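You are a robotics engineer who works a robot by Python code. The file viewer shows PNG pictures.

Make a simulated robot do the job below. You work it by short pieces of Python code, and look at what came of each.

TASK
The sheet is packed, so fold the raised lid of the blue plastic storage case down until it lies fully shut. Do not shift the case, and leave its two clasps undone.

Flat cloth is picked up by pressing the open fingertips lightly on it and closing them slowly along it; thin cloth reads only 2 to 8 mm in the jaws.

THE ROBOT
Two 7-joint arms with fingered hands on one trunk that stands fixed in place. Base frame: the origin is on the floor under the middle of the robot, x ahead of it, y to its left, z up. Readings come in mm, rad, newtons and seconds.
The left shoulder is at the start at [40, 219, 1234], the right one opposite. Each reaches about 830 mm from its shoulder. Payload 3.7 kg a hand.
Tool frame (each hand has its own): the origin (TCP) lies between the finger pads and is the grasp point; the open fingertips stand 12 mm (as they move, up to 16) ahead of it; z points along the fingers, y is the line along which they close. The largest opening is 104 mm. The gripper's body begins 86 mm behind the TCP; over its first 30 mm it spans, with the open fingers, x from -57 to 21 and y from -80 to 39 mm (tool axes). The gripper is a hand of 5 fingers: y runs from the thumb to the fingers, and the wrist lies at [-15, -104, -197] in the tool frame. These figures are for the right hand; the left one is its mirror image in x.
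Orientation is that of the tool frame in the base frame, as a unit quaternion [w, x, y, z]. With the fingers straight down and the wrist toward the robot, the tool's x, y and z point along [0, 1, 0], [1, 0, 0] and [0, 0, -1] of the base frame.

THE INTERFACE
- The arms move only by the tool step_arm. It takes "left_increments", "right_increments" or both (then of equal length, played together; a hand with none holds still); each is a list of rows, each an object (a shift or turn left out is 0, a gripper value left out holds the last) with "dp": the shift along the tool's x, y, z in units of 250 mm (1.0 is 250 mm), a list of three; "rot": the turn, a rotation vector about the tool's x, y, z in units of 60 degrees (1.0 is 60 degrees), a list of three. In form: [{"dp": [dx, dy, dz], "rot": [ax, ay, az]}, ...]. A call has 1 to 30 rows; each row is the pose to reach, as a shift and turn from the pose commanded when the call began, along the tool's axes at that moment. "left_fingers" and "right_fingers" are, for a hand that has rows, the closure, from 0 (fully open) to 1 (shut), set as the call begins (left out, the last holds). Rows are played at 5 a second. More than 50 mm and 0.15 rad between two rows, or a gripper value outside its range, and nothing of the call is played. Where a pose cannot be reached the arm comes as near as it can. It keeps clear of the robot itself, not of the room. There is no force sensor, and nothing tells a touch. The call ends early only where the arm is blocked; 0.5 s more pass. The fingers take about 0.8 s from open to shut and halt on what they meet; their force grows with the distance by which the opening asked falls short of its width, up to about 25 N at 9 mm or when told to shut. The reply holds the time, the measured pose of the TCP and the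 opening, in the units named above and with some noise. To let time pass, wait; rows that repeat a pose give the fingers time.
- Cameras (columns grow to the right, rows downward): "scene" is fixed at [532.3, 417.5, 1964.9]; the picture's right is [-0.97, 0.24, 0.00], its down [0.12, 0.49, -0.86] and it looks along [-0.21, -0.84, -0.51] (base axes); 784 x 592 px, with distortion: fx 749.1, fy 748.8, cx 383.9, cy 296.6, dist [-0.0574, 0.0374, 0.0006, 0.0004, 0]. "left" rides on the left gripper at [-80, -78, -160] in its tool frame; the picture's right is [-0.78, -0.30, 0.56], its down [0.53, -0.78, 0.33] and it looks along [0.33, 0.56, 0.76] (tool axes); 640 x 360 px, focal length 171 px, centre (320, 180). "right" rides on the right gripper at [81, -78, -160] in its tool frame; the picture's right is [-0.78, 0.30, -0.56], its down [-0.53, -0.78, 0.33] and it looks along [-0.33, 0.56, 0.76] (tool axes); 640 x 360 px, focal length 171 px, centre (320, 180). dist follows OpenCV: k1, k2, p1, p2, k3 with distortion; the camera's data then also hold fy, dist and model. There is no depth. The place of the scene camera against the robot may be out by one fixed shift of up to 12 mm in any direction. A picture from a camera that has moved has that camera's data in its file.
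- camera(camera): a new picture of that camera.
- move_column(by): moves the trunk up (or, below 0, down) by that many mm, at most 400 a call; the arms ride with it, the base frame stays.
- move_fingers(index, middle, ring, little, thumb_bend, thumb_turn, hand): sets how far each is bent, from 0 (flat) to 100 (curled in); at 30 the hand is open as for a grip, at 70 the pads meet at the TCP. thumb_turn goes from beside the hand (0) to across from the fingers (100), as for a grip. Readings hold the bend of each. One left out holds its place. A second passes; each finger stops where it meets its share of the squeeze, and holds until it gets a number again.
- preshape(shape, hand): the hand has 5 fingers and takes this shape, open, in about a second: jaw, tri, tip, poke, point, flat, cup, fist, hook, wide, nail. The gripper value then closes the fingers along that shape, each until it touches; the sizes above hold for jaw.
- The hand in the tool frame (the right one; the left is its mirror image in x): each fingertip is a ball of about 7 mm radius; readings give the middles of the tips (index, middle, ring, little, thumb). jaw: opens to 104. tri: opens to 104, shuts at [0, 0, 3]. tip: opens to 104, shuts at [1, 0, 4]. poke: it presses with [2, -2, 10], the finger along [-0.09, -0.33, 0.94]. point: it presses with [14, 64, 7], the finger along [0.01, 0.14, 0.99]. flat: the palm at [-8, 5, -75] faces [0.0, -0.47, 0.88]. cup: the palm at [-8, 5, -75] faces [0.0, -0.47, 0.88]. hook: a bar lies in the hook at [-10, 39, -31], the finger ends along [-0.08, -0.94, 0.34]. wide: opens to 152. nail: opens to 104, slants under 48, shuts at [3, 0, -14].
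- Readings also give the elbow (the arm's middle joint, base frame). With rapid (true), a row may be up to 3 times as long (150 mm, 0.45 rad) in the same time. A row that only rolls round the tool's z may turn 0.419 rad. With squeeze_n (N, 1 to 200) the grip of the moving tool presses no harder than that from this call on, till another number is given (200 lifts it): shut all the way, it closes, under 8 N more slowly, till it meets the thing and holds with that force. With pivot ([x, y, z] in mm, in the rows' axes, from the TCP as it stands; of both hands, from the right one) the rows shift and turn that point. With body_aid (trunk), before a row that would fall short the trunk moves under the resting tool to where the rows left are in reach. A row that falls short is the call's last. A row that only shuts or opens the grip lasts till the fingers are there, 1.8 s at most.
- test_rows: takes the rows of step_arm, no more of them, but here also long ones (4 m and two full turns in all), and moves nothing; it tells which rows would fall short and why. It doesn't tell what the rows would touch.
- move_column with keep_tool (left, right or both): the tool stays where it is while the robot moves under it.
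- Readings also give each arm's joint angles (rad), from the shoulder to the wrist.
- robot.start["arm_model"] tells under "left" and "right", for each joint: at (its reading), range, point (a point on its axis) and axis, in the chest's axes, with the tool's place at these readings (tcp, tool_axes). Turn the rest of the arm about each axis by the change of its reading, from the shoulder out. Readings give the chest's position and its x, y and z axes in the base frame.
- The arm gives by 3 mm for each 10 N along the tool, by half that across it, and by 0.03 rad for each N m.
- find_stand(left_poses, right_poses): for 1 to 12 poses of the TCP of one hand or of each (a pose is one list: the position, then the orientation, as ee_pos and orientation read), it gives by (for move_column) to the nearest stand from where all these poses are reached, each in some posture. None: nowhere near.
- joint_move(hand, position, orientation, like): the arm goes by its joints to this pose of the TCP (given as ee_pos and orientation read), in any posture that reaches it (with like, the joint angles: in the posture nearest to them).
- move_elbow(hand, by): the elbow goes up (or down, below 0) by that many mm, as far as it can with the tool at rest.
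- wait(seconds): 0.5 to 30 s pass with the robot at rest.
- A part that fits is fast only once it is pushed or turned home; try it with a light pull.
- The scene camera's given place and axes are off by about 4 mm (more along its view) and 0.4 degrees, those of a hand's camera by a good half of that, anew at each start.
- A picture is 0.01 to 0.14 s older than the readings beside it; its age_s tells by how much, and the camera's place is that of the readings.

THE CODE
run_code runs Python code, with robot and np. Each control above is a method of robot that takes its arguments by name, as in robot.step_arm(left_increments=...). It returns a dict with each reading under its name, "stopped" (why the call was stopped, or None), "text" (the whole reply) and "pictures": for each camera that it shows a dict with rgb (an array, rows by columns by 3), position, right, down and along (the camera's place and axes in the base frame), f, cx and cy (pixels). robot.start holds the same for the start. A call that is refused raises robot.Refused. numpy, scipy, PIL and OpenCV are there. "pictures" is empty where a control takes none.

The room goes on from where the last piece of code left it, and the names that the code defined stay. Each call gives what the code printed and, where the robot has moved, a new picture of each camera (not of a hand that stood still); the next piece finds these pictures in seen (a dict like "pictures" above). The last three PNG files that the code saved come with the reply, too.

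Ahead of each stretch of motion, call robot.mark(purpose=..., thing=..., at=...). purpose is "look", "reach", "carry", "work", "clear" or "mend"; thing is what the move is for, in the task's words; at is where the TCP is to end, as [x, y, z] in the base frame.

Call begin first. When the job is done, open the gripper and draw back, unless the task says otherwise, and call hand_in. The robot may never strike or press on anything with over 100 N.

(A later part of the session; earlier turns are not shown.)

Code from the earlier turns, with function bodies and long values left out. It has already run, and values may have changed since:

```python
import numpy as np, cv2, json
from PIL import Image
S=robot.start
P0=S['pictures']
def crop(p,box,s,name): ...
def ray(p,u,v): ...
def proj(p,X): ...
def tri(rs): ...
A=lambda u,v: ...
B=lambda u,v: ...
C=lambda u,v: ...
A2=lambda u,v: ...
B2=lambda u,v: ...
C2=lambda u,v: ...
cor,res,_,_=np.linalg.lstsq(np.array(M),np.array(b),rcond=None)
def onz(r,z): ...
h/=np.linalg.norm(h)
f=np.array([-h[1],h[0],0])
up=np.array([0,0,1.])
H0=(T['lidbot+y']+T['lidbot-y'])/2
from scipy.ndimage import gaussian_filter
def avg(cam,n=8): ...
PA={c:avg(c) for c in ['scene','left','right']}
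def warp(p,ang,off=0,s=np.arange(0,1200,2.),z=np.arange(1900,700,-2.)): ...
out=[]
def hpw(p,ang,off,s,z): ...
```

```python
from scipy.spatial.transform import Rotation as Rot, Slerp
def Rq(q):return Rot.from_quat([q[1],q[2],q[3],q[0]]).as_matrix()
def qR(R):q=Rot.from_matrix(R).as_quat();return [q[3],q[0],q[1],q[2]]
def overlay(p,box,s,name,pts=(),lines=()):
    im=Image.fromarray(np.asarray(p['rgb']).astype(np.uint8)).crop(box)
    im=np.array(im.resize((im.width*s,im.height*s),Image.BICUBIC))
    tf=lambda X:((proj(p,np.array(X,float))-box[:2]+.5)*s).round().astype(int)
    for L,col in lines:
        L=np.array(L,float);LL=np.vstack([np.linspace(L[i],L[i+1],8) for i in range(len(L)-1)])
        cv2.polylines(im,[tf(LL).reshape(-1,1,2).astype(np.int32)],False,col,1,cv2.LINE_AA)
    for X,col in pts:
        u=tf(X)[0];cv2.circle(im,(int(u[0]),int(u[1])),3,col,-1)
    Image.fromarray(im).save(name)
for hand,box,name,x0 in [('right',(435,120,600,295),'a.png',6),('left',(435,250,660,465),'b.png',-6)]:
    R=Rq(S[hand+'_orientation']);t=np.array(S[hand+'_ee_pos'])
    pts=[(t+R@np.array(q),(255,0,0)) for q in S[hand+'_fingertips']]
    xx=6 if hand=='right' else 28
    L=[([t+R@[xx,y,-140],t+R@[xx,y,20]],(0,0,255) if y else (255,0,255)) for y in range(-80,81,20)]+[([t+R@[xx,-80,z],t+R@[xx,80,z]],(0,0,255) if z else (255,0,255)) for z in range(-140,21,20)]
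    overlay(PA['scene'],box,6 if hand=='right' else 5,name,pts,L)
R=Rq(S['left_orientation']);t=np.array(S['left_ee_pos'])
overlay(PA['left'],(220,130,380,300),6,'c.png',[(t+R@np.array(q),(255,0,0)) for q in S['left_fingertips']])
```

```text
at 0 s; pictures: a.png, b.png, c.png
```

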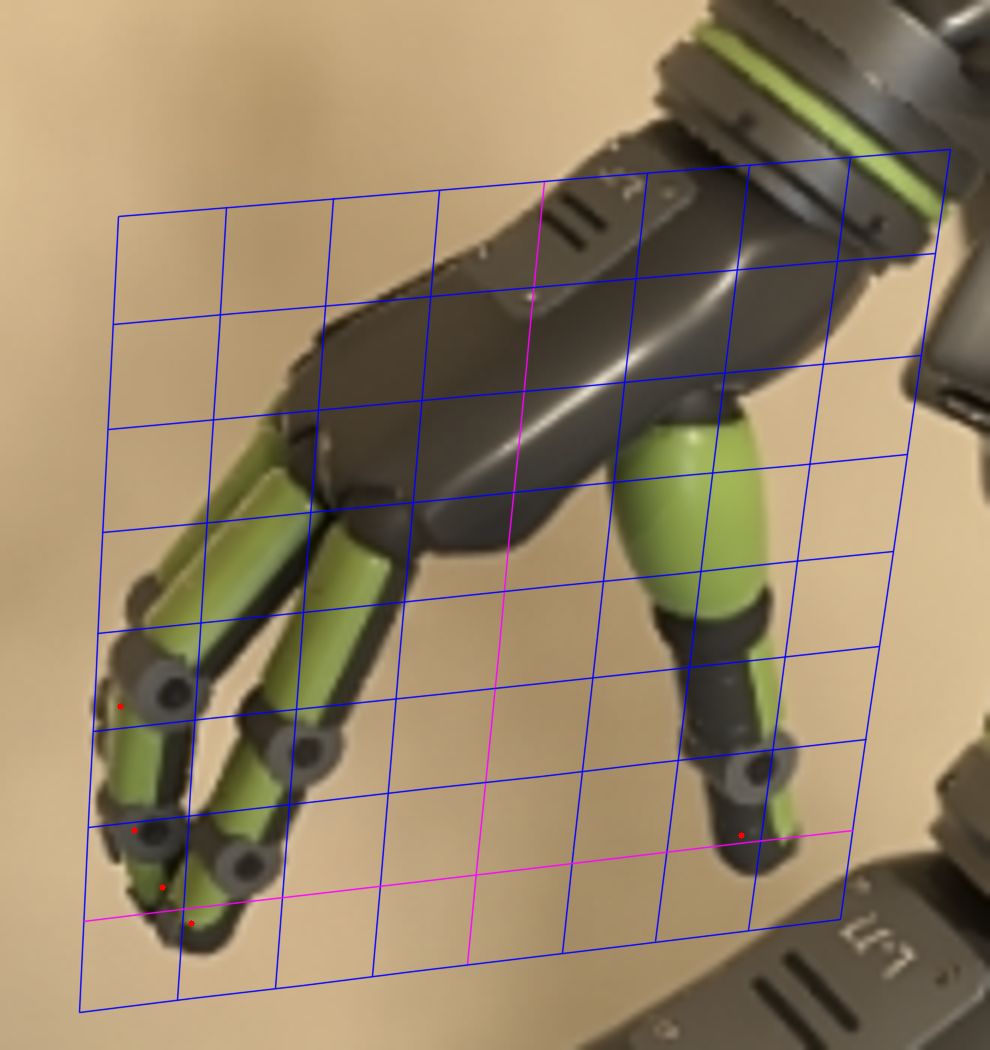

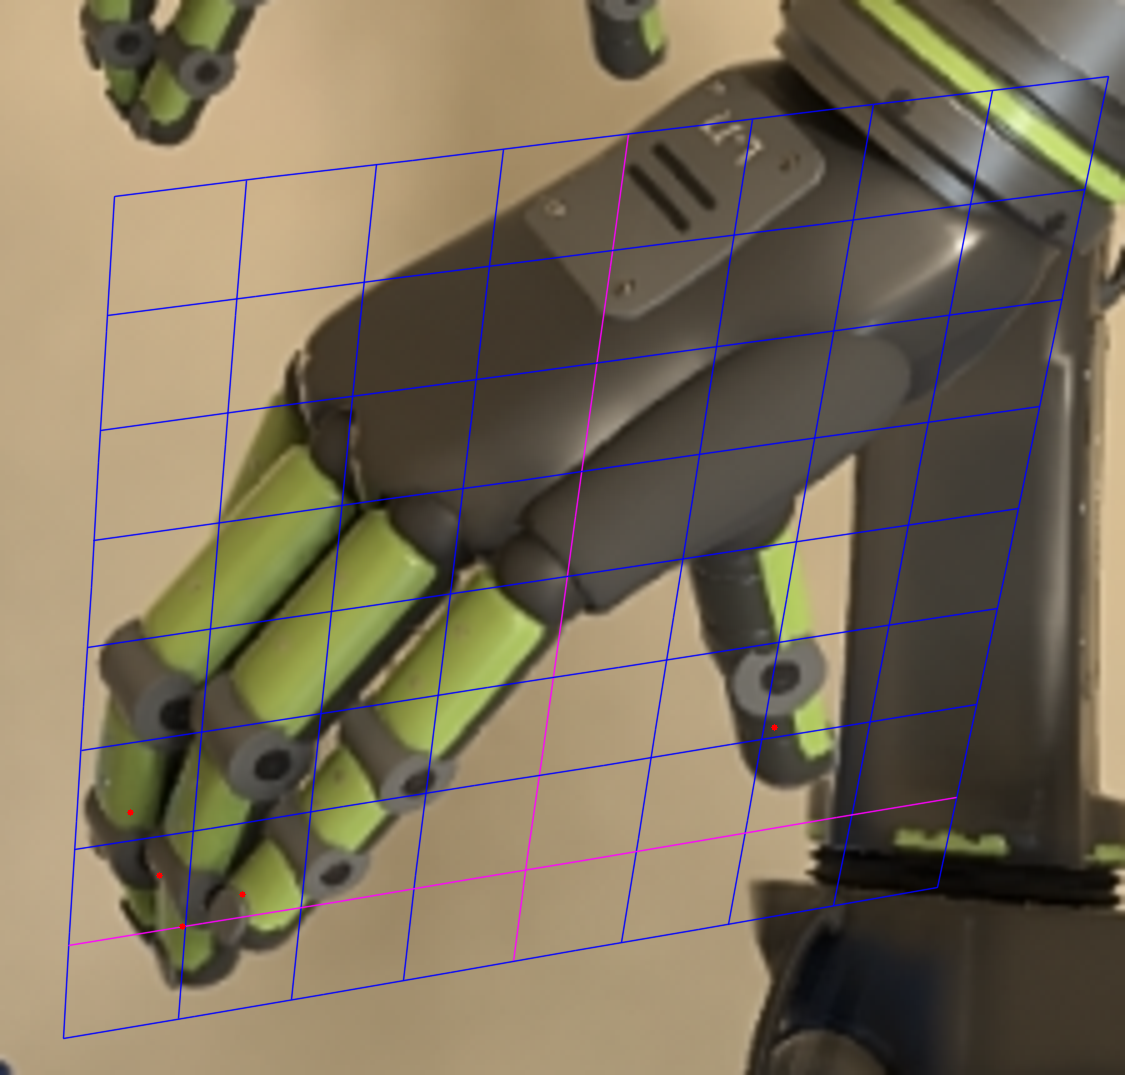

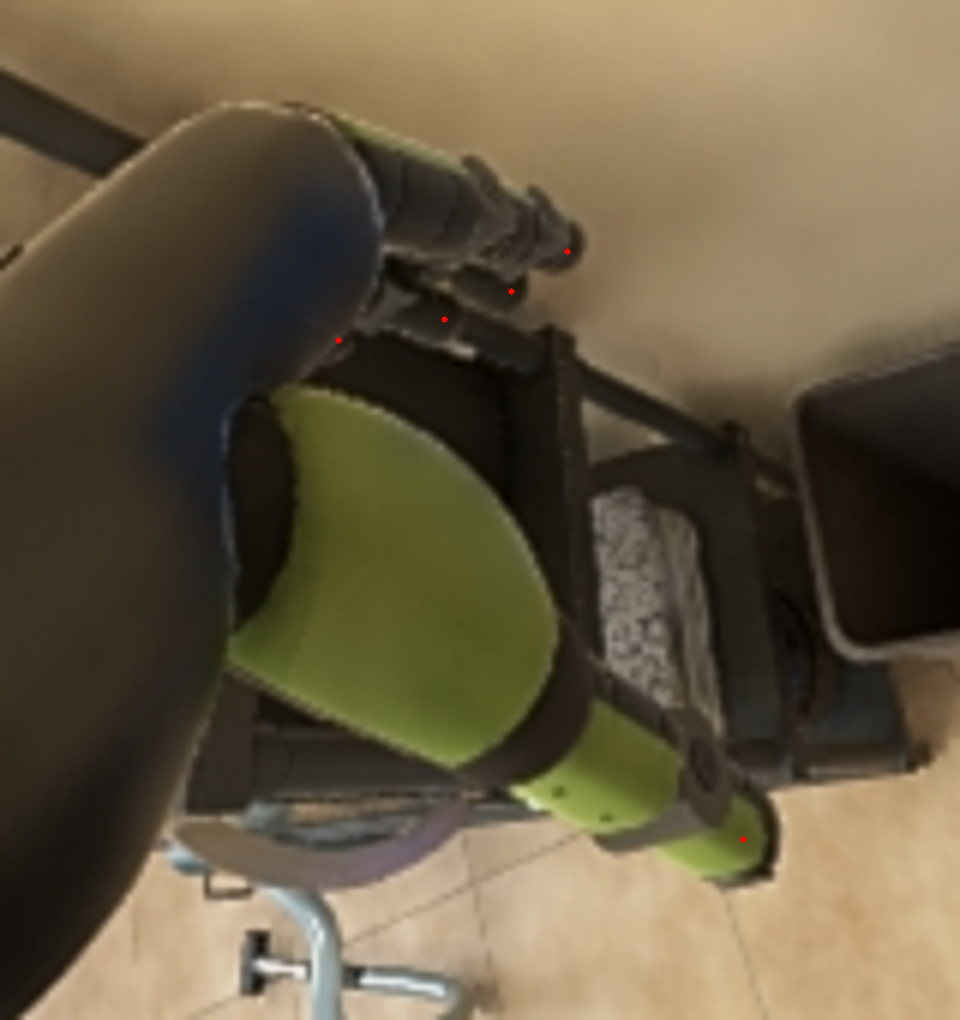

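```python
from scipy.optimize import least_squares
AM=S['arm_model']['left'];ch=np.array(S['chest position']);CA=np.array(S['chest axes']).T
def fk(q,AM=AM):
    R=np.eye(3);t=np.zeros(3);P=[]
    for i in range(7):
        a=np.array(AM['axis'][i]);a=a/np.linalg.norm(a);p=np.array(AM['point'][i])
        P.append(ch+CA@(R@p+t))
        Ri=Rot.from_rotvec(a*(q[i]-AM['at'][i])).as_matrix()
        t=R@(p-Ri@p)+t;R=R@Ri
    return ch+CA@(R@np.array(AM['tcp'])+t),CA@R@np.array(AM['tool_axes']).T,P
rng=np.array(AM['range'])
def ik(p,R,q0,w=1.0):
    def r(q):
        t,Rr,_=fk(q);return np.r_[t-p,300*Rot.from_matrix(Rr@R.T).as_rotvec(),w*(q-q0)]
    s=least_squares(r,np.clip(q0,rng[:,0]+1e-3,rng[:,1]-1e-3),bounds=(rng[:,0],rng[:,1]))
    return s.x,np.linalg.norm(s.fun[:6])
HG=H0+f*2;HG[2]=1176.5   # hinge estimate
def rn(th):
    a=np.radians(th);return np.cos(a)*f+np.sin(a)*up,-np.sin(a)*f+np.cos(a)*up
def pose(th,rho,hh,nn,psi,gam):
    r,n=rn(th)
    R0=np.stack([-r,n,-h],1)
    R=R0@Rot.from_euler('y',gam,degrees=True).as_matrix()@Rot.from_euler('x',-psi,degrees=True).as_matrix()
    return HG+rho*r+hh*h+nn*n,R
p,R=pose(100,200,130,5,35,0);print(p,R.round(2),np.linalg.det(R))
q=np.array(S['left_joint angles'])
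rs_=np.random.RandomState(0)
for args in [(100,200,130,5,35,0),(100,200,130,5,30,0),(100,200,130,5,40,0),(100,180,130,5,35,0),(100,200,130,5,35,-15),(3,200,140,5,-15,20),(3,200,140,5,0,20)]:
    p,R=pose(*args);W=p+R@[15,-104,-197]
    print(args,p.round(),'wrist',W.round(),np.linalg.norm(W-[40,219,1234]).round())
    t=robot.test_rows if False else None
    for k in range(4):
        qq,e=ik(p,R,q if k==0 else rs_.uniform(rng[:,0],rng[:,1]),.3);print('  ',qq.round(2),round(e,1),fk(qq)[2][3].round())
```

```text
[ 629.20958979 -314.59376658 1372.59330971] [[-0.17  0.94  0.3 ]
 [ 0.05  0.31 -0.95]
 [-0.98 -0.14 -0.1 ]] 1.0000000000000002
(100, 200, 130, 5, 35, 0) [ 629. -315. 1373.] wrist [ 470. -160. 1392.] 594.0
   [ 1.93 -0.4  -1.59  0.6   1.   -0.54  2.51] 0.0 [ 306.   77. 1333.]
   [-1.15  2.57  1.4   1.87  0.34 -0.47 -3.  ] 265.2 [ 294.  376. 1343.]
   [ 1.91 -0.4  -1.53  0.61  0.96 -0.56  2.49] 0.1 [ 307.   77. 1329.]
   [-1.15 -0.4  -1.49  2.51  2.86  0.23  3.  ] 523.0 [-219.   77. 1117.]
(100, 200, 130, 5, 30, 0) [ 629. -315. 1373.] wrist [ 484. -146. 1391.] 596.0
   [ 2.   -0.39 -1.84  0.58  1.39 -0.36  2.4 ] 0.0 [ 301.   81. 1349.]
   [ 1.79 -0.4  -1.21  0.58  0.87 -0.56  2.19] 0.0 [ 316.   78. 1301.]
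   [ 2.22 -0.4  -2.32  0.8   1.09 -0.16 -3.  ] 19.9 [ 277.   82. 1395.]
   [-1.15  2.57  1.39  1.86  0.34 -0.41 -3.  ] 260.4 [ 294.  376. 1343.]
(100, 200, 130, 5, 40, 0) [ 629. -315. 1373.] wrist [ 457. -174. 1394.] 595.0
   [ 1.93 -0.4  -1.57  0.66  0.85 -0.66  2.65] 5.3 [ 305.   77. 1335.]
   [ 1.93 -0.4   2.57  0.03 -1.73 -0.67  0.96] 162.1 [ 322.  106. 1324.]
   [ 1.93 -0.4  -1.57  0.66 -2.29  0.66 -0.49] 5.3 [ 305.   77. 1335.]
   [ 1.93 -0.4  -1.57  0.66  0.85 -0.66  2.65] 5.3 [ 305.   77. 1335.]
(100, 180, 130, 5, 35, 0) [ 626. -314. 1353.] wrist [ 466. -159. 1373.] 586.0
   [ 1.88 -0.36 -1.57  0.71  0.85 -0.57  2.62] 0.0 [ 315.   88. 1323.]
   [ 1.7  -0.4  -1.13  0.71 -2.59  0.69 -0.77] 0.0 [ 321.   79. 1278.]
   [ 2.19 -0.4  -2.24  0.84  1.02 -0.32 -3.  ] 14.6 [ 279.   81. 1390.]
   [ 2.19 -0.4  -2.24  0.84  1.02 -0.32 -3.  ] 14.6 [ 279.   81. 1390.]
(100, 200, 130, 5, 35, -15) [ 629. -315. 1373.] wrist [ 463. -165. 1367.] 587.0
   [ 1.8  -0.39 -1.41  0.7   0.59 -0.59  2.9 ] 0.0 [ 317.   82. 1303.]
   [ 2.04 -0.4  -1.95  0.71  0.88 -0.43 -3.  ] 1.5 [ 297.   78. 1356.]
   [ 1.74 -0.4  -1.25  0.7  -2.65  0.62 -0.34] 0.0 [ 319.   78. 1287.]
   [ 1.88 -0.4   2.57  0.03  1.62  0.62 -2.17] 157.3 [ 327.  106. 1309.]
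(3, 200, 140, 5, -15, 20) [ 403. -235. 1192.] wrist [ 404.  -17. 1146.] 443.0
   [ 1.38  0.22 -1.63  1.65  1.27  0.46  0.17] 0.0 [ 348.  270. 1175.]
   [ 0.7  -0.05 -0.78  1.65  1.81 -0.5  -0.98] 0.0 [ 254.  190. 1001.]
   [ 1.36 -0.4   2.57  0.03  2.51  1.51  1.28] 153.5 [ 326.  106. 1155.]
   [ 1.14  0.2  -1.33  1.65  0.6   0.24  0.64] 0.0 [ 327.  264. 1105.]
(3, 200, 140, 5, 0, 20) [ 403. -235. 1192.] wrist [ 403.  -36. 1091.] 466.0
   [ 1.25  0.15 -1.64  1.54  1.18  0.75  0.15] 0.0 [ 340.  248. 1133.]
   [ 0.38 -0.4  -0.43  1.54  1.81 -0.86 -1.38] 0.0 [164.  88. 973.]
   [-1.15  2.57  1.    2.12  1.7   0.84  0.07] 174.5 [ 295.  378. 1336.]
   [ 1.27  0.15 -1.67  1.54 -1.93 -0.78 -3.  ] 0.0 [ 342.  247. 1139.]
at 0 s; pictures: none, as the robot has not moved
```

```python
cmd=[np.array(S['left_ee_pos']),Rq(S['left_orientation'])]
def rows(poses,c=None):
    p0,R0=c or cmd
    return [{'dp':(R0.T@(p-p0)/250).tolist(),'rot':(Rot.from_matrix(R0.T@R).as_rotvec()/np.radians(60)).tolist()} for p,R in poses]
def steps(poses,c=None):
    L=[tuple(c or cmd)]+list(poses)
    return max(np.linalg.norm(L[i+1][0]-L[i][0]) for i in range(len(poses))),max(Rot.from_matrix(L[i][1].T@L[i+1][1]).magnitude() for i in range(len(poses)))
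def cf(X):X=np.array(X)-HG;return np.array([X@f,X@h,X[2]])
def wallgap(X):
    a=np.radians(14.6);return 2-(np.array(X)-np.r_[cor,0])@np.array([np.cos(a),-np.sin(a),0])
RHO=180
pre=pose(100,RHO,153+42,4,35,-5)
def ease(u):return u*u*(3-2*u)
def approach(N=20):
    p0,R0=cmd;p1,R1=pre
    c1=p0+np.array([110,0,-20]);c2=p1+h*90+f*45+up*25
    sl=Slerp([0,1],Rot.from_matrix([R0,R1]));out=[]
    for i in range(1,N+1):
        u=i/N;u=.35*u+.65*ease(u)
        out.append(((1-u)**3*p0+3*u*(1-u)**2*c1+3*u*u*(1-u)*c2+u**3*p1,sl(u).as_matrix()))
    return out
ap=approach();print(steps(ap))
q=np.array(S['left_joint angles'])
def sim(poses,q):
    for p,R in poses:
        q,e=ik(p,R,q,2.);print(p.round(),q.round(2),round(e,1),'elb',fk(q)[2][3].round(),'wall',[round(wallgap(p+R@np.array(v))) for v in [(0,25,4),(0,49,-40),(45,45,-40),(0,30,-86)]])
    return q
q=sim(ap,q)
fold=[pose(100,RHO,153-28,4,35,-5)]+[pose(th,RHO,153-24,4,np.interp(th,[5,80,100],[-12,33,35]),np.interp(th,[5,50,100],[5,-8,-5])) for th in [90,80,70,60,50,40,30,20,12,6]]
q=sim(fold,q)
print(robot.test_rows(left_increments=rows(ap[1::2]+fold))['text'])
```

```text
(np.float64(37.31436305792215), 0.1062927023018216)
[ 298.  -49. 1557.] [ 2.89 -0.15 -1.68  0.59  2.15 -1.98  0.86] 0.0 elb [ 120.  153. 1534.] wall [406, 384, 399, 403]
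[ 309.  -50. 1555.] [ 2.87 -0.11 -1.67  0.64  2.15 -1.93  0.91] 0.0 elb [ 126.  165. 1535.] wall [395, 374, 390, 393]
[ 323.  -51. 1550.] [ 2.85 -0.07 -1.67  0.71  2.16 -1.86  0.98] 0.0 elb [ 134.  178. 1535.] wall [381, 360, 377, 381]
[ 341.  -54. 1543.] [ 2.81 -0.02 -1.68  0.79  2.16 -1.78  1.05] 0.0 elb [ 143.  193. 1533.] wall [363, 343, 360, 365]
[ 363.  -59. 1534.] [ 2.78  0.03 -1.68  0.87  2.15 -1.69  1.14] 0.0 elb [ 155.  208. 1530.] wall [341, 323, 340, 345]
[ 388.  -66. 1523.] [ 2.73  0.07 -1.69  0.95  2.14 -1.58  1.22] 0.0 elb [ 168.  221. 1525.] wall [315, 299, 317, 323]
[ 415.  -75. 1509.] [ 2.68  0.1  -1.71  1.02  2.12 -1.45  1.31] 0.0 elb [ 182.  233. 1518.] wall [287, 272, 291, 298]
[ 443.  -86. 1493.] [ 2.63  0.13 -1.73  1.08  2.09 -1.32  1.4 ] 0.0 elb [ 197.  241. 1509.] wall [257, 244, 263, 271]
[ 473.  -98. 1476.] [ 2.57  0.14 -1.76  1.13  2.05 -1.18  1.5 ] 0.0 elb [ 213.  246. 1499.] wall [225, 214, 233, 243]
[ 502. -113. 1458.] [ 2.52  0.15 -1.79  1.17  2.   -1.04  1.6 ] 0.0 elb [ 228.  246. 1488.] wall [193, 184, 203, 215]
[ 530. -129. 1440.] [ 2.46  0.13 -1.83  1.19  1.95 -0.9   1.71] 0.0 elb [ 243.  243. 1477.] wall [162, 155, 174, 187]
[ 556. -145. 1422.] [ 2.41  0.11 -1.88  1.19  1.89 -0.77  1.83] 0.0 elb [ 257.  235. 1466.] wall [133, 128, 146, 162]
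[ 579. -162. 1406.] [ 2.36  0.07 -1.93  1.18  1.82 -0.64  1.97] 0.0 elb [ 268.  223. 1455.] wall [107, 104, 121, 139]
[ 598. -179. 1392.] [ 2.32  0.02 -1.99  1.15  1.74 -0.52  2.13] 0.0 elb [ 277.  208. 1445.] wall [84, 82, 98, 119]
[ 614. -195. 1380.] [ 2.3  -0.04 -2.06  1.12  1.63 -0.42  2.33] 0.0 elb [ 283.  191. 1437.] wall [65, 65, 80, 102]
[ 626. -210. 1370.] [ 2.26 -0.09 -2.1   1.08  1.47 -0.35  2.57] 0.0 elb [ 288.  174. 1427.] wall [49, 51, 65, 89]
[ 634. -224. 1363.] [ 2.21 -0.12 -2.09  1.04  1.25 -0.34  2.81] 0.0 elb [ 297.  163. 1412.] wall [38, 40, 54, 80]
[ 639. -235. 1358.] [ 2.15 -0.15 -2.04  1.01  1.07 -0.36  2.97] 0.0 elb [ 305.  155. 1396.] wall [30, 33, 46, 73]
[ 642. -244. 1355.] [ 2.05 -0.15 -1.91  0.98  0.91 -0.43  3.  ] 0.0 elb [ 318.  154. 1373.] wall [25, 29, 41, 69]
[ 644. -251. 1353.] [ 1.98 -0.16 -1.81  0.96  0.81 -0.48  3.  ] 0.0 elb [ 326.  151. 1354.] wall [22, 26, 37, 67]
[ 623. -318. 1353.] [ 1.97 -0.38 -1.79  0.72  0.9  -0.49  2.92] 0.0 elb [ 306.   84. 1341.] wall [25, 29, 40, 70]
[ 595. -305. 1356.] [ 1.72 -0.25 -1.42  1.03  0.22 -0.68  3.  ] 0.0 elb [ 339.  123. 1280.] wall [55, 58, 61, 98]
[ 565. -296. 1354.] [ 1.5  -0.21 -1.27  1.21 -0.17 -0.72  3.  ] 0.0 elb [ 346.  135. 1220.] wall [86, 87, 83, 126]
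[ 536. -287. 1347.] [ 1.31 -0.17 -1.16  1.31 -0.51 -0.54  3.  ] 0.0 elb [ 340.  147. 1162.] wall [117, 112, 100, 145]
[ 508. -279. 1334.] [ 1.08 -0.21 -0.96  1.33 -0.91 -0.23  3.  ] 0.0 elb [ 315.  138. 1098.] wall [147, 136, 117, 162]
[ 483. -271. 1317.] [ 0.85 -0.34 -0.66  1.3  -0.94  0.22  2.61] 0.0 elb [ 271.  102. 1050.] wall [175, 160, 135, 178]
[ 462. -265. 1295.] [ 0.81 -0.33 -0.61  1.28 -0.94  0.46  2.42] 0.0 elb [ 265.  105. 1041.] wall [201, 186, 154, 198]
[ 444. -259. 1270.] [ 0.8  -0.31 -0.6   1.27 -0.94  0.64  2.26] 0.0 elb [ 265.  113. 1037.] wall [224, 210, 173, 217]
[ 430. -255. 1242.] [ 0.8  -0.27 -0.6   1.25 -0.96  0.77  2.11] 0.0 elb [ 267.  123. 1034.] wall [242, 232, 191, 236]
[ 423. -253. 1218.] [ 0.79 -0.25 -0.62  1.25 -0.99  0.85  2.  ] 0.0 elb [ 268.  131. 1032.] wall [252, 247, 204, 250]
[ 420. -252. 1199.] [ 0.79 -0.23 -0.63  1.26 -1.02  0.89  1.91] 0.0 elb [ 268.  137. 1030.] wall [258, 256, 212, 259]
left hand would fall short: row 16 (row 16: the arm would meet the robot's body; short by 11.0 mm and 0.07 rad; another posture of the arm reaches the last pose; with body_aid the robot looks for a place from which the rows are in reach)
left fingertips at the last pose, as now bent (base frame): [[417.0, -265.0, 1256.0], [434.0, -269.0, 1255.0], [451.0, -269.0, 1255.0], [470.0, -254.0, 1254.0], [417.0, -239.0, 1142.0]]
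at 0 s; pictures: scene
```

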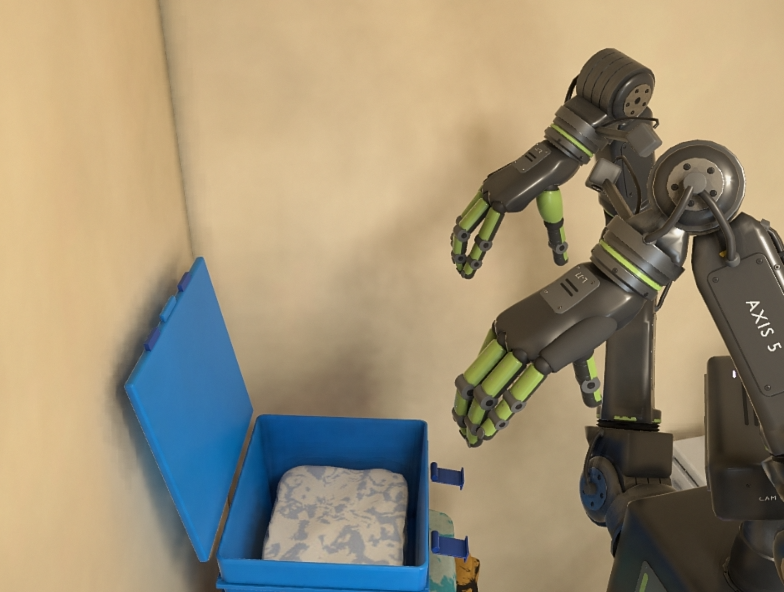

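```python
TH=[92,84,76,68,60,50,40,30,20,12,5]
def mkfold(g0,g1,g2,p1,p2,rho2=RHO):
    return [pose(100,RHO,153-28,4,33,g0)]+[pose(th,np.interp(th,[5,100],[rho2,RHO]),153-22,4,np.interp(th,[5,60,100],[p2,p1,33]),np.interp(th,[5,60,100],[g2,g1,g0])) for th in TH]
import time
t0=time.time()
for g0,g1,g2,p1,p2 in [(5,15,20,5,-15),(5,25,30,5,-15),(5,30,45,10,-15),(5,35,55,10,-10),(0,20,30,-5,-20),(5,10,10,0,-20),(10,30,30,15,-15)]:
    pre=pose(100,RHO,153+42,4,33,g0);ap=approach()
    fo=mkfold(g0,g1,g2,p1,p2)
    print((g0,g1,g2,p1,p2),robot.test_rows(left_increments=rows(ap[1::2]+fo))['text'].split('\n')[0],round(time.time()-t0))
```

```text
(5, 15, 20, 5, -15) every row is in reach 0
(5, 25, 30, 5, -15) every row is in reach 1
(5, 30, 45, 10, -15) every row is in reach 1
(5, 35, 55, 10, -10) every row is in reach 1
(0, 20, 30, -5, -20) every row is in reach 2
(5, 10, 10, 0, -20) every row is in reach 2
(10, 30, 30, 15, -15) every row is in reach 3
at 0 s; pictures: scene
```

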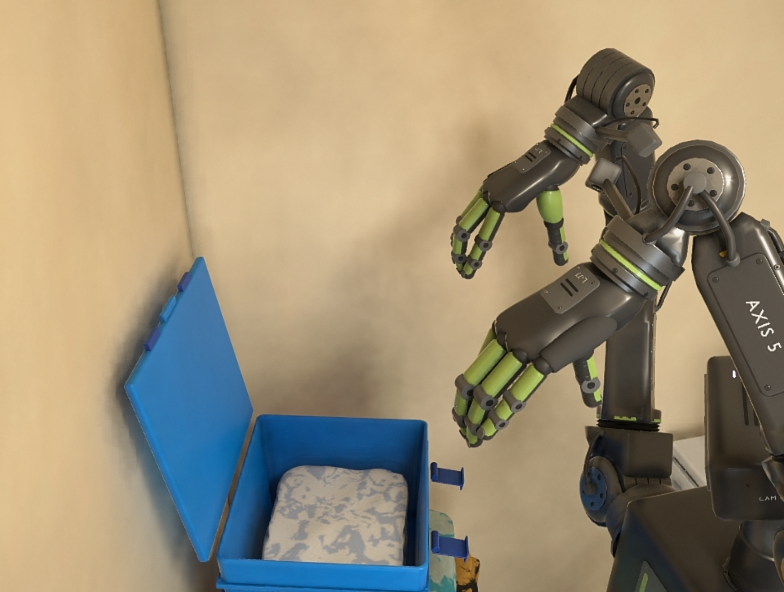

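```python
for g0,g1,g2,p1,p2 in [(5,15,20,5,-15),(5,25,30,5,-15),(5,30,45,10,-15)]:
    print((g0,g1,g2,p1,p2))
    pre=pose(100,RHO,153+42,4,33,g0);ap=approach()
    q=np.array(S['left_joint angles'])
    for p,R in ap[:-1]:q,e=ik(p,R,q,2.)
    q=sim(ap[-1:]+mkfold(g0,g1,g2,p1,p2),q)
```

```text
(5, 15, 20, 5, -15)
[ 644. -251. 1353.] [ 2.15 -0.22 -2.13  0.9   1.26 -0.28  2.76] 0.0 elb [ 301.  133. 1393.] wall [21, 22, 33, 61]
[ 623. -318. 1353.] [ 2.03 -0.4  -1.92  0.65  1.3  -0.41  2.52] 0.1 elb [ 297.   78. 1355.] wall [24, 25, 36, 64]
[ 601. -305. 1356.] [ 1.96 -0.23 -1.75  0.93  0.74 -0.4   2.78] 0.1 elb [ 322.  128. 1347.] wall [48, 45, 49, 81]
[ 577. -298. 1356.] [ 1.86 -0.13 -1.62  1.09  0.42 -0.39  2.81] 0.0 elb [ 339.  158. 1322.] wall [73, 65, 64, 99]
[ 554. -291. 1352.] [ 1.77 -0.06 -1.53  1.2   0.21 -0.35  2.78] 0.0 elb [ 349.  180. 1297.] wall [98, 88, 80, 118]
[ 531. -284. 1345.] [ 1.7  -0.01 -1.47  1.29  0.05 -0.28  2.73] 0.0 elb [ 354.  198. 1276.] wall [123, 110, 97, 137]
[ 509. -277. 1334.] [ 1.64  0.04 -1.44  1.36 -0.07 -0.21  2.66] 0.0 elb [ 356.  212. 1259.] wall [147, 134, 115, 157]
[ 484. -269. 1317.] [ 1.5   0.07 -1.34  1.45 -0.26 -0.18  2.55] 0.0 elb [ 357.  222. 1217.] wall [175, 164, 139, 185]
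[ 462. -263. 1295.] [ 1.37  0.09 -1.27  1.52 -0.42 -0.11  2.44] 0.0 elb [ 352.  228. 1176.] wall [201, 192, 161, 212]
[ 444. -257. 1270.] [ 1.24  0.09 -1.2   1.56 -0.56 -0.02  2.3 ] 0.0 elb [ 342.  229. 1137.] wall [222, 218, 182, 235]
[ 431. -253. 1242.] [ 1.1   0.08 -1.12  1.57 -0.68  0.1   2.14] 0.0 elb [ 327.  227. 1099.] wall [240, 239, 200, 256]
[ 424. -251. 1218.] [ 1.01  0.07 -1.07  1.57 -0.75  0.2   1.99] 0.0 elb [ 313.  223. 1072.] wall [250, 254, 213, 270]
[ 420. -250. 1196.] [ 0.93  0.05 -1.02  1.56 -0.8   0.29  1.85] 0.0 elb [ 300.  218. 1051.] wall [256, 264, 222, 280]
(5, 25, 30, 5, -15)
[ 644. -251. 1353.] [ 2.15 -0.22 -2.13  0.9   1.26 -0.28  2.76] 0.0 elb [ 301.  133. 1393.] wall [21, 22, 33, 61]
[ 623. -318. 1353.] [ 2.03 -0.4  -1.92  0.65  1.3  -0.41  2.52] 0.1 elb [ 297.   78. 1355.] wall [24, 25, 36, 64]
[ 601. -305. 1356.] [ 1.99 -0.24 -1.79  0.92  0.81 -0.39  2.74] 0.1 elb [ 318.  125. 1355.] wall [48, 44, 49, 81]
[ 577. -298. 1356.] [ 1.93 -0.14 -1.69  1.08  0.53 -0.38  2.76] 0.0 elb [ 332.  156. 1341.] wall [73, 66, 65, 100]
[ 554. -291. 1352.] [ 1.88 -0.06 -1.64  1.2   0.35 -0.35  2.72] 0.0 elb [ 340.  179. 1329.] wall [98, 89, 82, 120]
[ 531. -284. 1345.] [ 1.86 -0.01 -1.61  1.3   0.22 -0.33  2.67] 0.0 elb [ 344.  198. 1323.] wall [123, 113, 100, 142]
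[ 509. -277. 1334.] [ 1.85  0.04 -1.62  1.4   0.13 -0.32  2.62] 0.0 elb [ 345.  213. 1320.] wall [147, 137, 120, 165]
[ 484. -269. 1317.] [ 1.72  0.09 -1.54  1.52 -0.1  -0.36  2.55] 0.0 elb [ 354.  229. 1283.] wall [175, 168, 144, 195]
[ 462. -263. 1295.] [ 1.6   0.13 -1.49  1.61 -0.31 -0.36  2.49] 0.0 elb [ 357.  240. 1245.] wall [200, 197, 168, 222]
[ 444. -257. 1270.] [ 1.48  0.15 -1.45  1.68 -0.51 -0.35  2.42] 0.0 elb [ 355.  247. 1207.] wall [222, 223, 189, 247]
[ 431. -253. 1242.] [ 1.35  0.16 -1.41  1.71 -0.73 -0.3   2.36] 0.0 elb [ 349.  251. 1167.] wall [239, 244, 208, 268]
[ 424. -251. 1218.] [ 1.22  0.16 -1.36  1.71 -0.93 -0.23  2.31] 0.0 elb [ 338.  251. 1129.] wall [248, 258, 220, 282]
[ 420. -250. 1196.] [ 1.06  0.14 -1.25  1.7  -1.12 -0.11  2.26] 0.0 elb [ 319.  245. 1085.] wall [254, 268, 229, 292]
(5, 30, 45, 10, -15)
[ 644. -251. 1353.] [ 2.15 -0.22 -2.13  0.9   1.26 -0.28  2.76] 0.0 elb [ 301.  133. 1393.] wall [21, 22, 33, 61]
[ 623. -318. 1353.] [ 2.03 -0.4  -1.92  0.65  1.3  -0.41  2.52] 0.1 elb [ 297.   78. 1355.] wall [24, 25, 36, 64]
[ 601. -305. 1356.] [ 2.01 -0.25 -1.81  0.92  0.82 -0.41  2.75] 0.1 elb [ 316.  123. 1359.] wall [48, 45, 50, 83]
[ 577. -298. 1356.] [ 1.97 -0.15 -1.73  1.09  0.53 -0.42  2.79] 0.0 elb [ 328.  152. 1350.] wall [73, 68, 67, 103]
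[ 554. -291. 1352.] [ 1.93 -0.08 -1.69  1.23  0.33 -0.44  2.77] 0.0 elb [ 335.  175. 1344.] wall [98, 92, 85, 126]
[ 531. -284. 1345.] [ 1.92 -0.02 -1.68  1.35  0.2  -0.46  2.74] 0.0 elb [ 338.  193. 1341.] wall [123, 118, 105, 150]
[ 509. -277. 1334.] [ 1.93  0.02 -1.69  1.46  0.09 -0.49  2.69] 0.0 elb [ 338.  207. 1342.] wall [147, 143, 126, 176]
[ 484. -269. 1317.] [ 1.87  0.07 -1.68  1.59 -0.1  -0.56  2.66] 0.0 elb [ 344.  222. 1325.] wall [175, 174, 152, 206]
[ 462. -263. 1295.] [ 1.82  0.1  -1.7   1.69 -0.26 -0.63  2.61] 0.0 elb [ 348.  232. 1310.] wall [200, 203, 177, 235]
[ 444. -257. 1270.] [ 1.78  0.11 -1.74  1.77 -0.41 -0.71  2.56] 0.0 elb [ 351.  236. 1296.] wall [221, 229, 199, 261]
[ 431. -253. 1242.] [ 1.74  0.11 -1.8   1.82 -0.54 -0.8   2.49] 0.0 elb [ 353.  235. 1282.] wall [237, 251, 219, 283]
[ 424. -251. 1218.] [ 1.7   0.1  -1.85  1.84 -0.64 -0.88  2.43] 0.0 elb [ 355.  231. 1269.] wall [247, 264, 232, 298]
[ 420. -250. 1196.] [ 1.66  0.08 -1.91  1.84 -0.73 -0.95  2.37] 0.0 elb [ 357.  226. 1256.] wall [252, 274, 242, 308]
at 0 s; pictures: none, as the robot has not moved
```

```python
for nm,r,z in [('s1 front',B2(222,310),683),('s1 back',B2(380,243),683),('s2 front',B2(118,199),1032),('s2 back',B2(377,138),1032),('foot',B2(274,368),0),('footL',C2(747,513),0)]:
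    print(nm,onz(r,z).round())
crop(PA['right'],(0,0,240,200),5,'a.png')
crop(PA['left'],(220,150,420,320),6,'b.png')
```

```text
s1 front [353. 299. 683.]
s1 back [701. 209. 683.]
s2 front [ 346.  303. 1032.]
s2 back [ 711.  213. 1032.]
foot [403. 397.   0.]
footL [403. 393.   0.]
at 0 s; pictures: a.png, b.png
```

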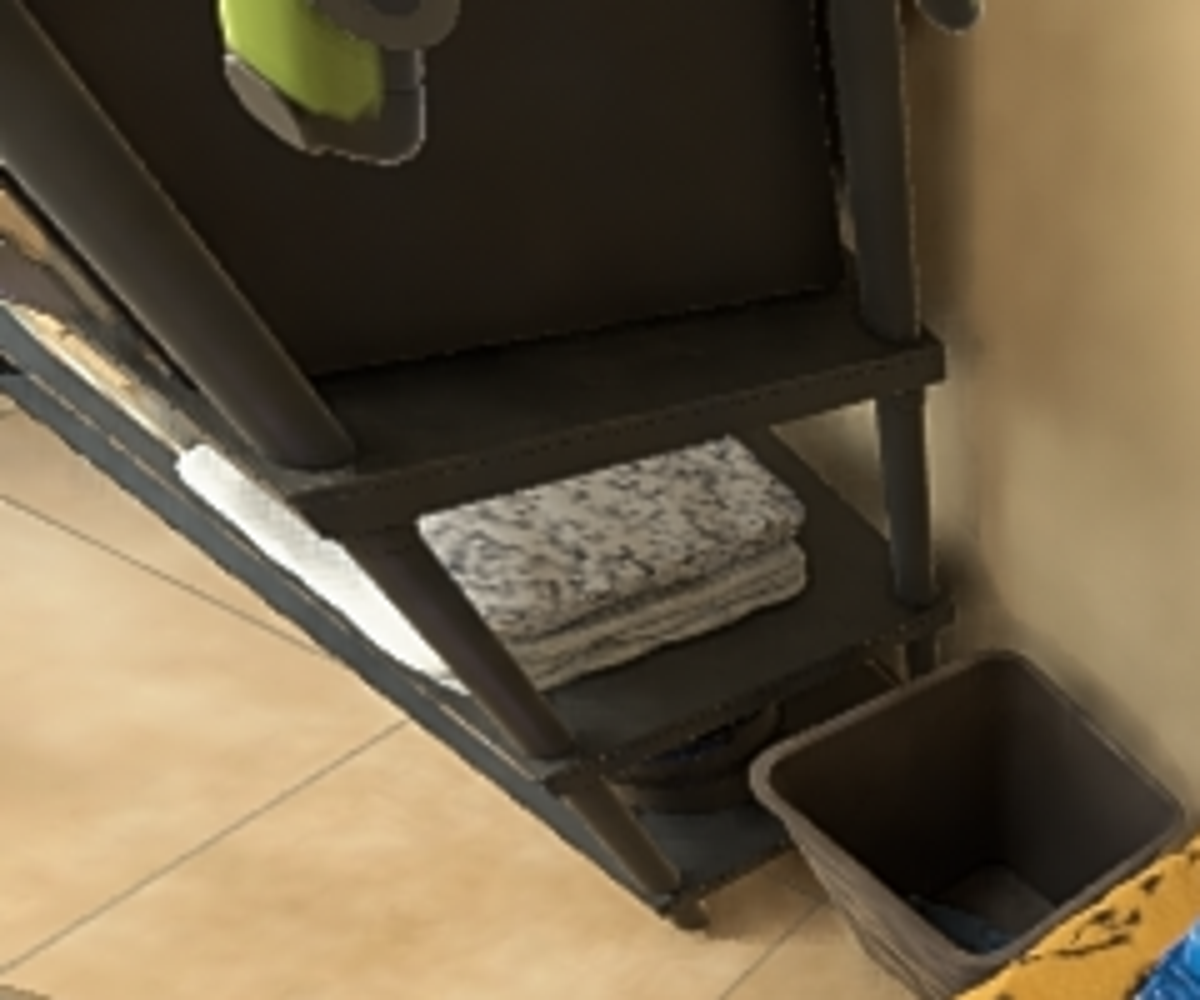

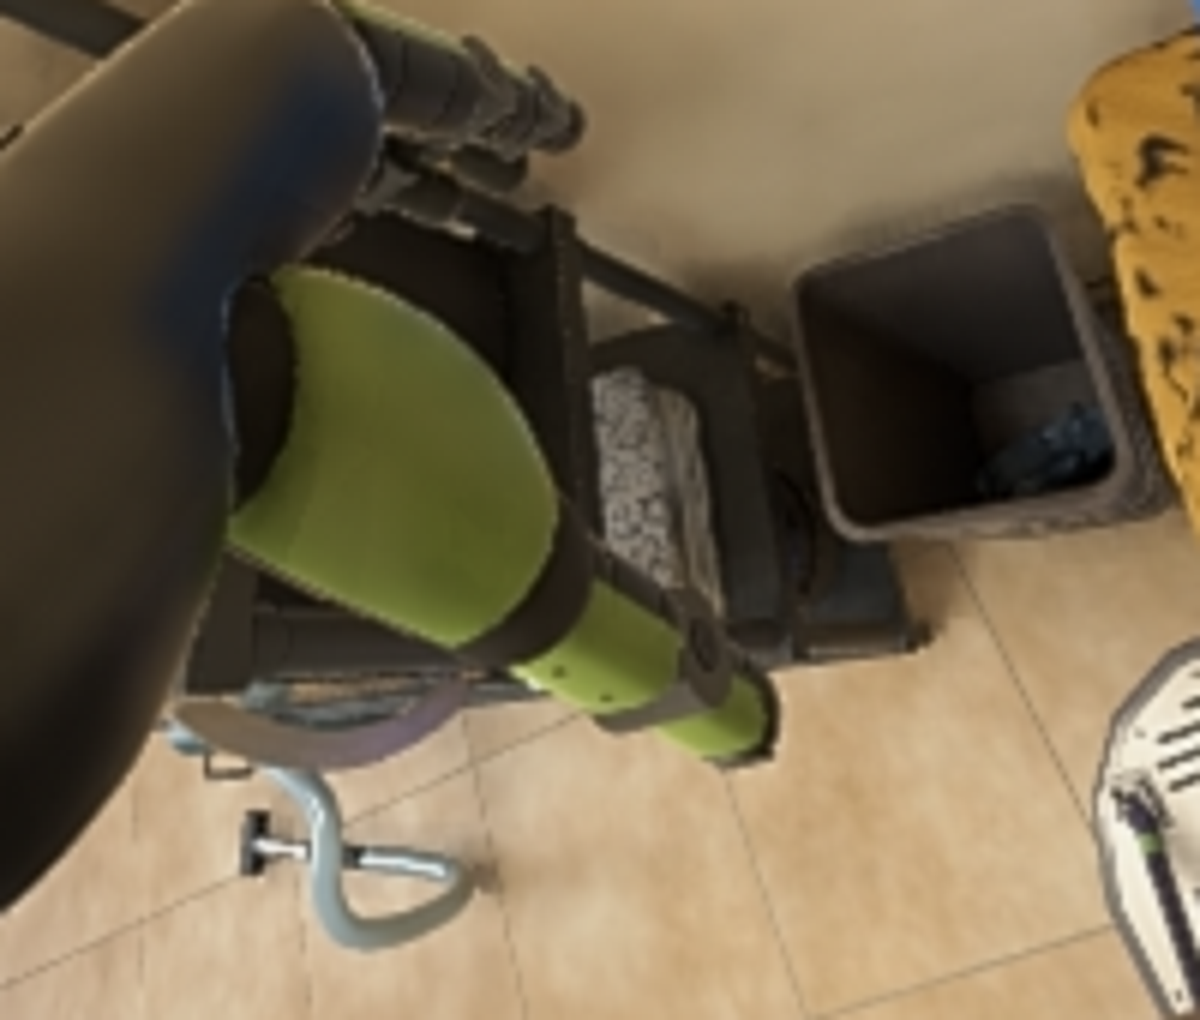

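```python
pre=pose(100,RHO,153+42,4,33,5);ap=approach(20)
print(steps(ap))
def go(poses,**k):
    global cmd,last
    last=robot.step_arm(left_increments=rows(poses),**k)
    cmd=[poses[-1][0].copy(),poses[-1][1].copy()]
    print(last['stopped']);print('\n'.join(l for l in last['text'].split('\n') if not l.startswith('right')))
    p=np.array(last['left_ee_pos']);R=Rq(last['left_orientation'])
    print('err',(p-cmd[0]).round(1),np.degrees(Rot.from_matrix(R@cmd[1].T).magnitude()).round(2))
    for v in last['left_fingertips']:print('tip f,h,z',cf(p+R@v).round(1))
    return last
robot.mark(purpose='reach',thing='raised lid of the blue plastic storage case',at=pre[0].round().tolist())
go(ap,left_fingers=0.65);
```

```text
(np.float64(37.31436305792215), 0.09534515992844529)
None
time: 5.3
left_ee_pos: [645.2, -249.7, 1352.6]
left_orientation: [0.491, 0.434, 0.63, -0.416]
left_gripper_width: 37.0
left_shape: jaw
left_bend: [56.0, 56.0, 56.0, 56.0, 55.0, 100.0]
left_fingertips: [[-5.9, 25.4, 3.9], [11.0, 25.5, 3.9], [27.2, 25.9, 0.3], [41.8, 28.3, -11.6], [-0.2, -25.7, 3.0]]
left_joint angles: [1.965, -0.134, -1.719, 0.929, 1.033, -0.483, 2.541]
left_elbow: [330.3, 155.4, 1350.8]
left joints allow a turn about the tool's z of: [0.873, -0.698]
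trunk travel left (down, up): [-471.0, 0.0]
chest position: [1.9, -1.8, 1236.0]
chest axes: [[1.0, 0.0, -0.0016], [0.0, 1.0, 0.0019], [0.0016, -0.0019, 1.0]]
err [ 1.3  1.4 -0.5] 0.27
tip f,h,z [-60.3 206.7 178.7]
tip f,h,z [-57.5 208.3 162.1]
tip f,h,z [-53.1 213.  146.8]
tip f,h,z [-46.3 225.6 134.3]
tip f,h,z [-16.2 180.3 178.3]
at 5 s; pictures: scene, left
```

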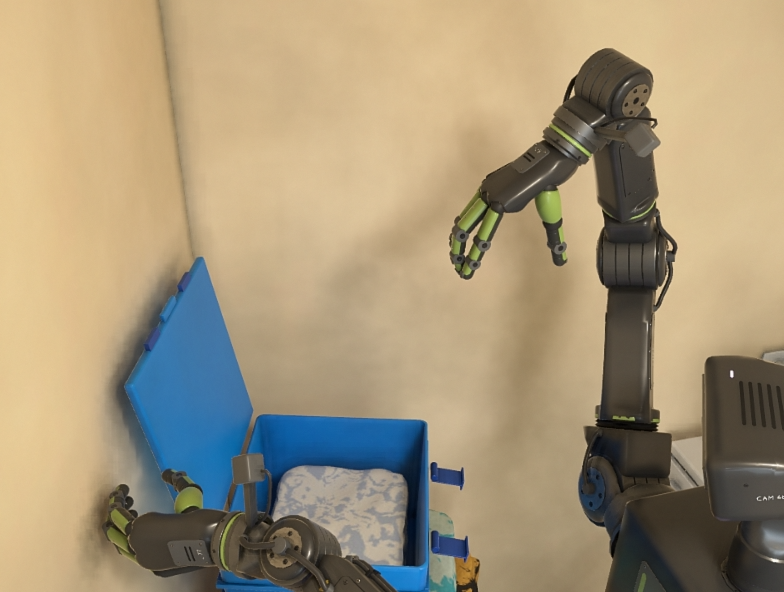

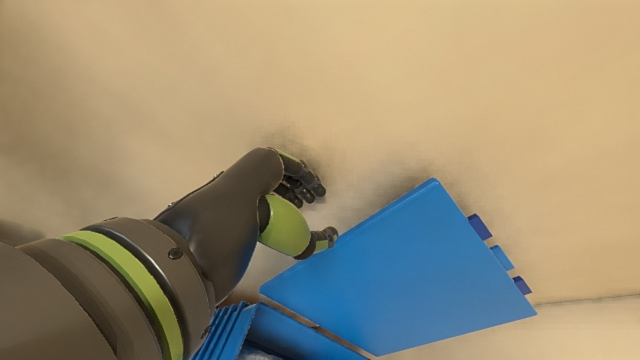

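```python
P1={c:avg(c,4) for c in ['scene','left','right']}
def lidlines(th,n0=1.4,n1=11.4,r0=3,r1=290,w=153):
    r,n=rn(th);L=[]
    for nn,col in [(n0,(255,0,0)),(n1,(255,255,0))]:
        L.append(([HG+a*r+b*h+nn*n for a,b in [(r0,w),(r1,w),(r1,-w),(r0,-w),(r0,w)]],col))
    return L
rim=[([HG+a*f+b*h+(1175.5-HG[2])*up for a,b in [(8,148),(286,148),(286,-148),(8,-148),(8,148)]],(0,255,0))]
def tips(r):
    p=np.array(r['left_ee_pos']);R=Rq(r['left_orientation']);return [(p+R@v,(255,0,255)) for v in r['left_fingertips']]
overlay(P1['left'],(230,130,560,360),4,'a.png',tips(last),lidlines(99.9)+rim)
overlay(P1['scene'],(80,360,280,592),5,'b.png',tips(last),lidlines(99.9)+rim)
overlay(P1['right'],(200,50,430,270),5,'c.png',tips(last),lidlines(99.9)+rim)
```

```text
at 5 s; pictures: a.png, b.png, c.png
```

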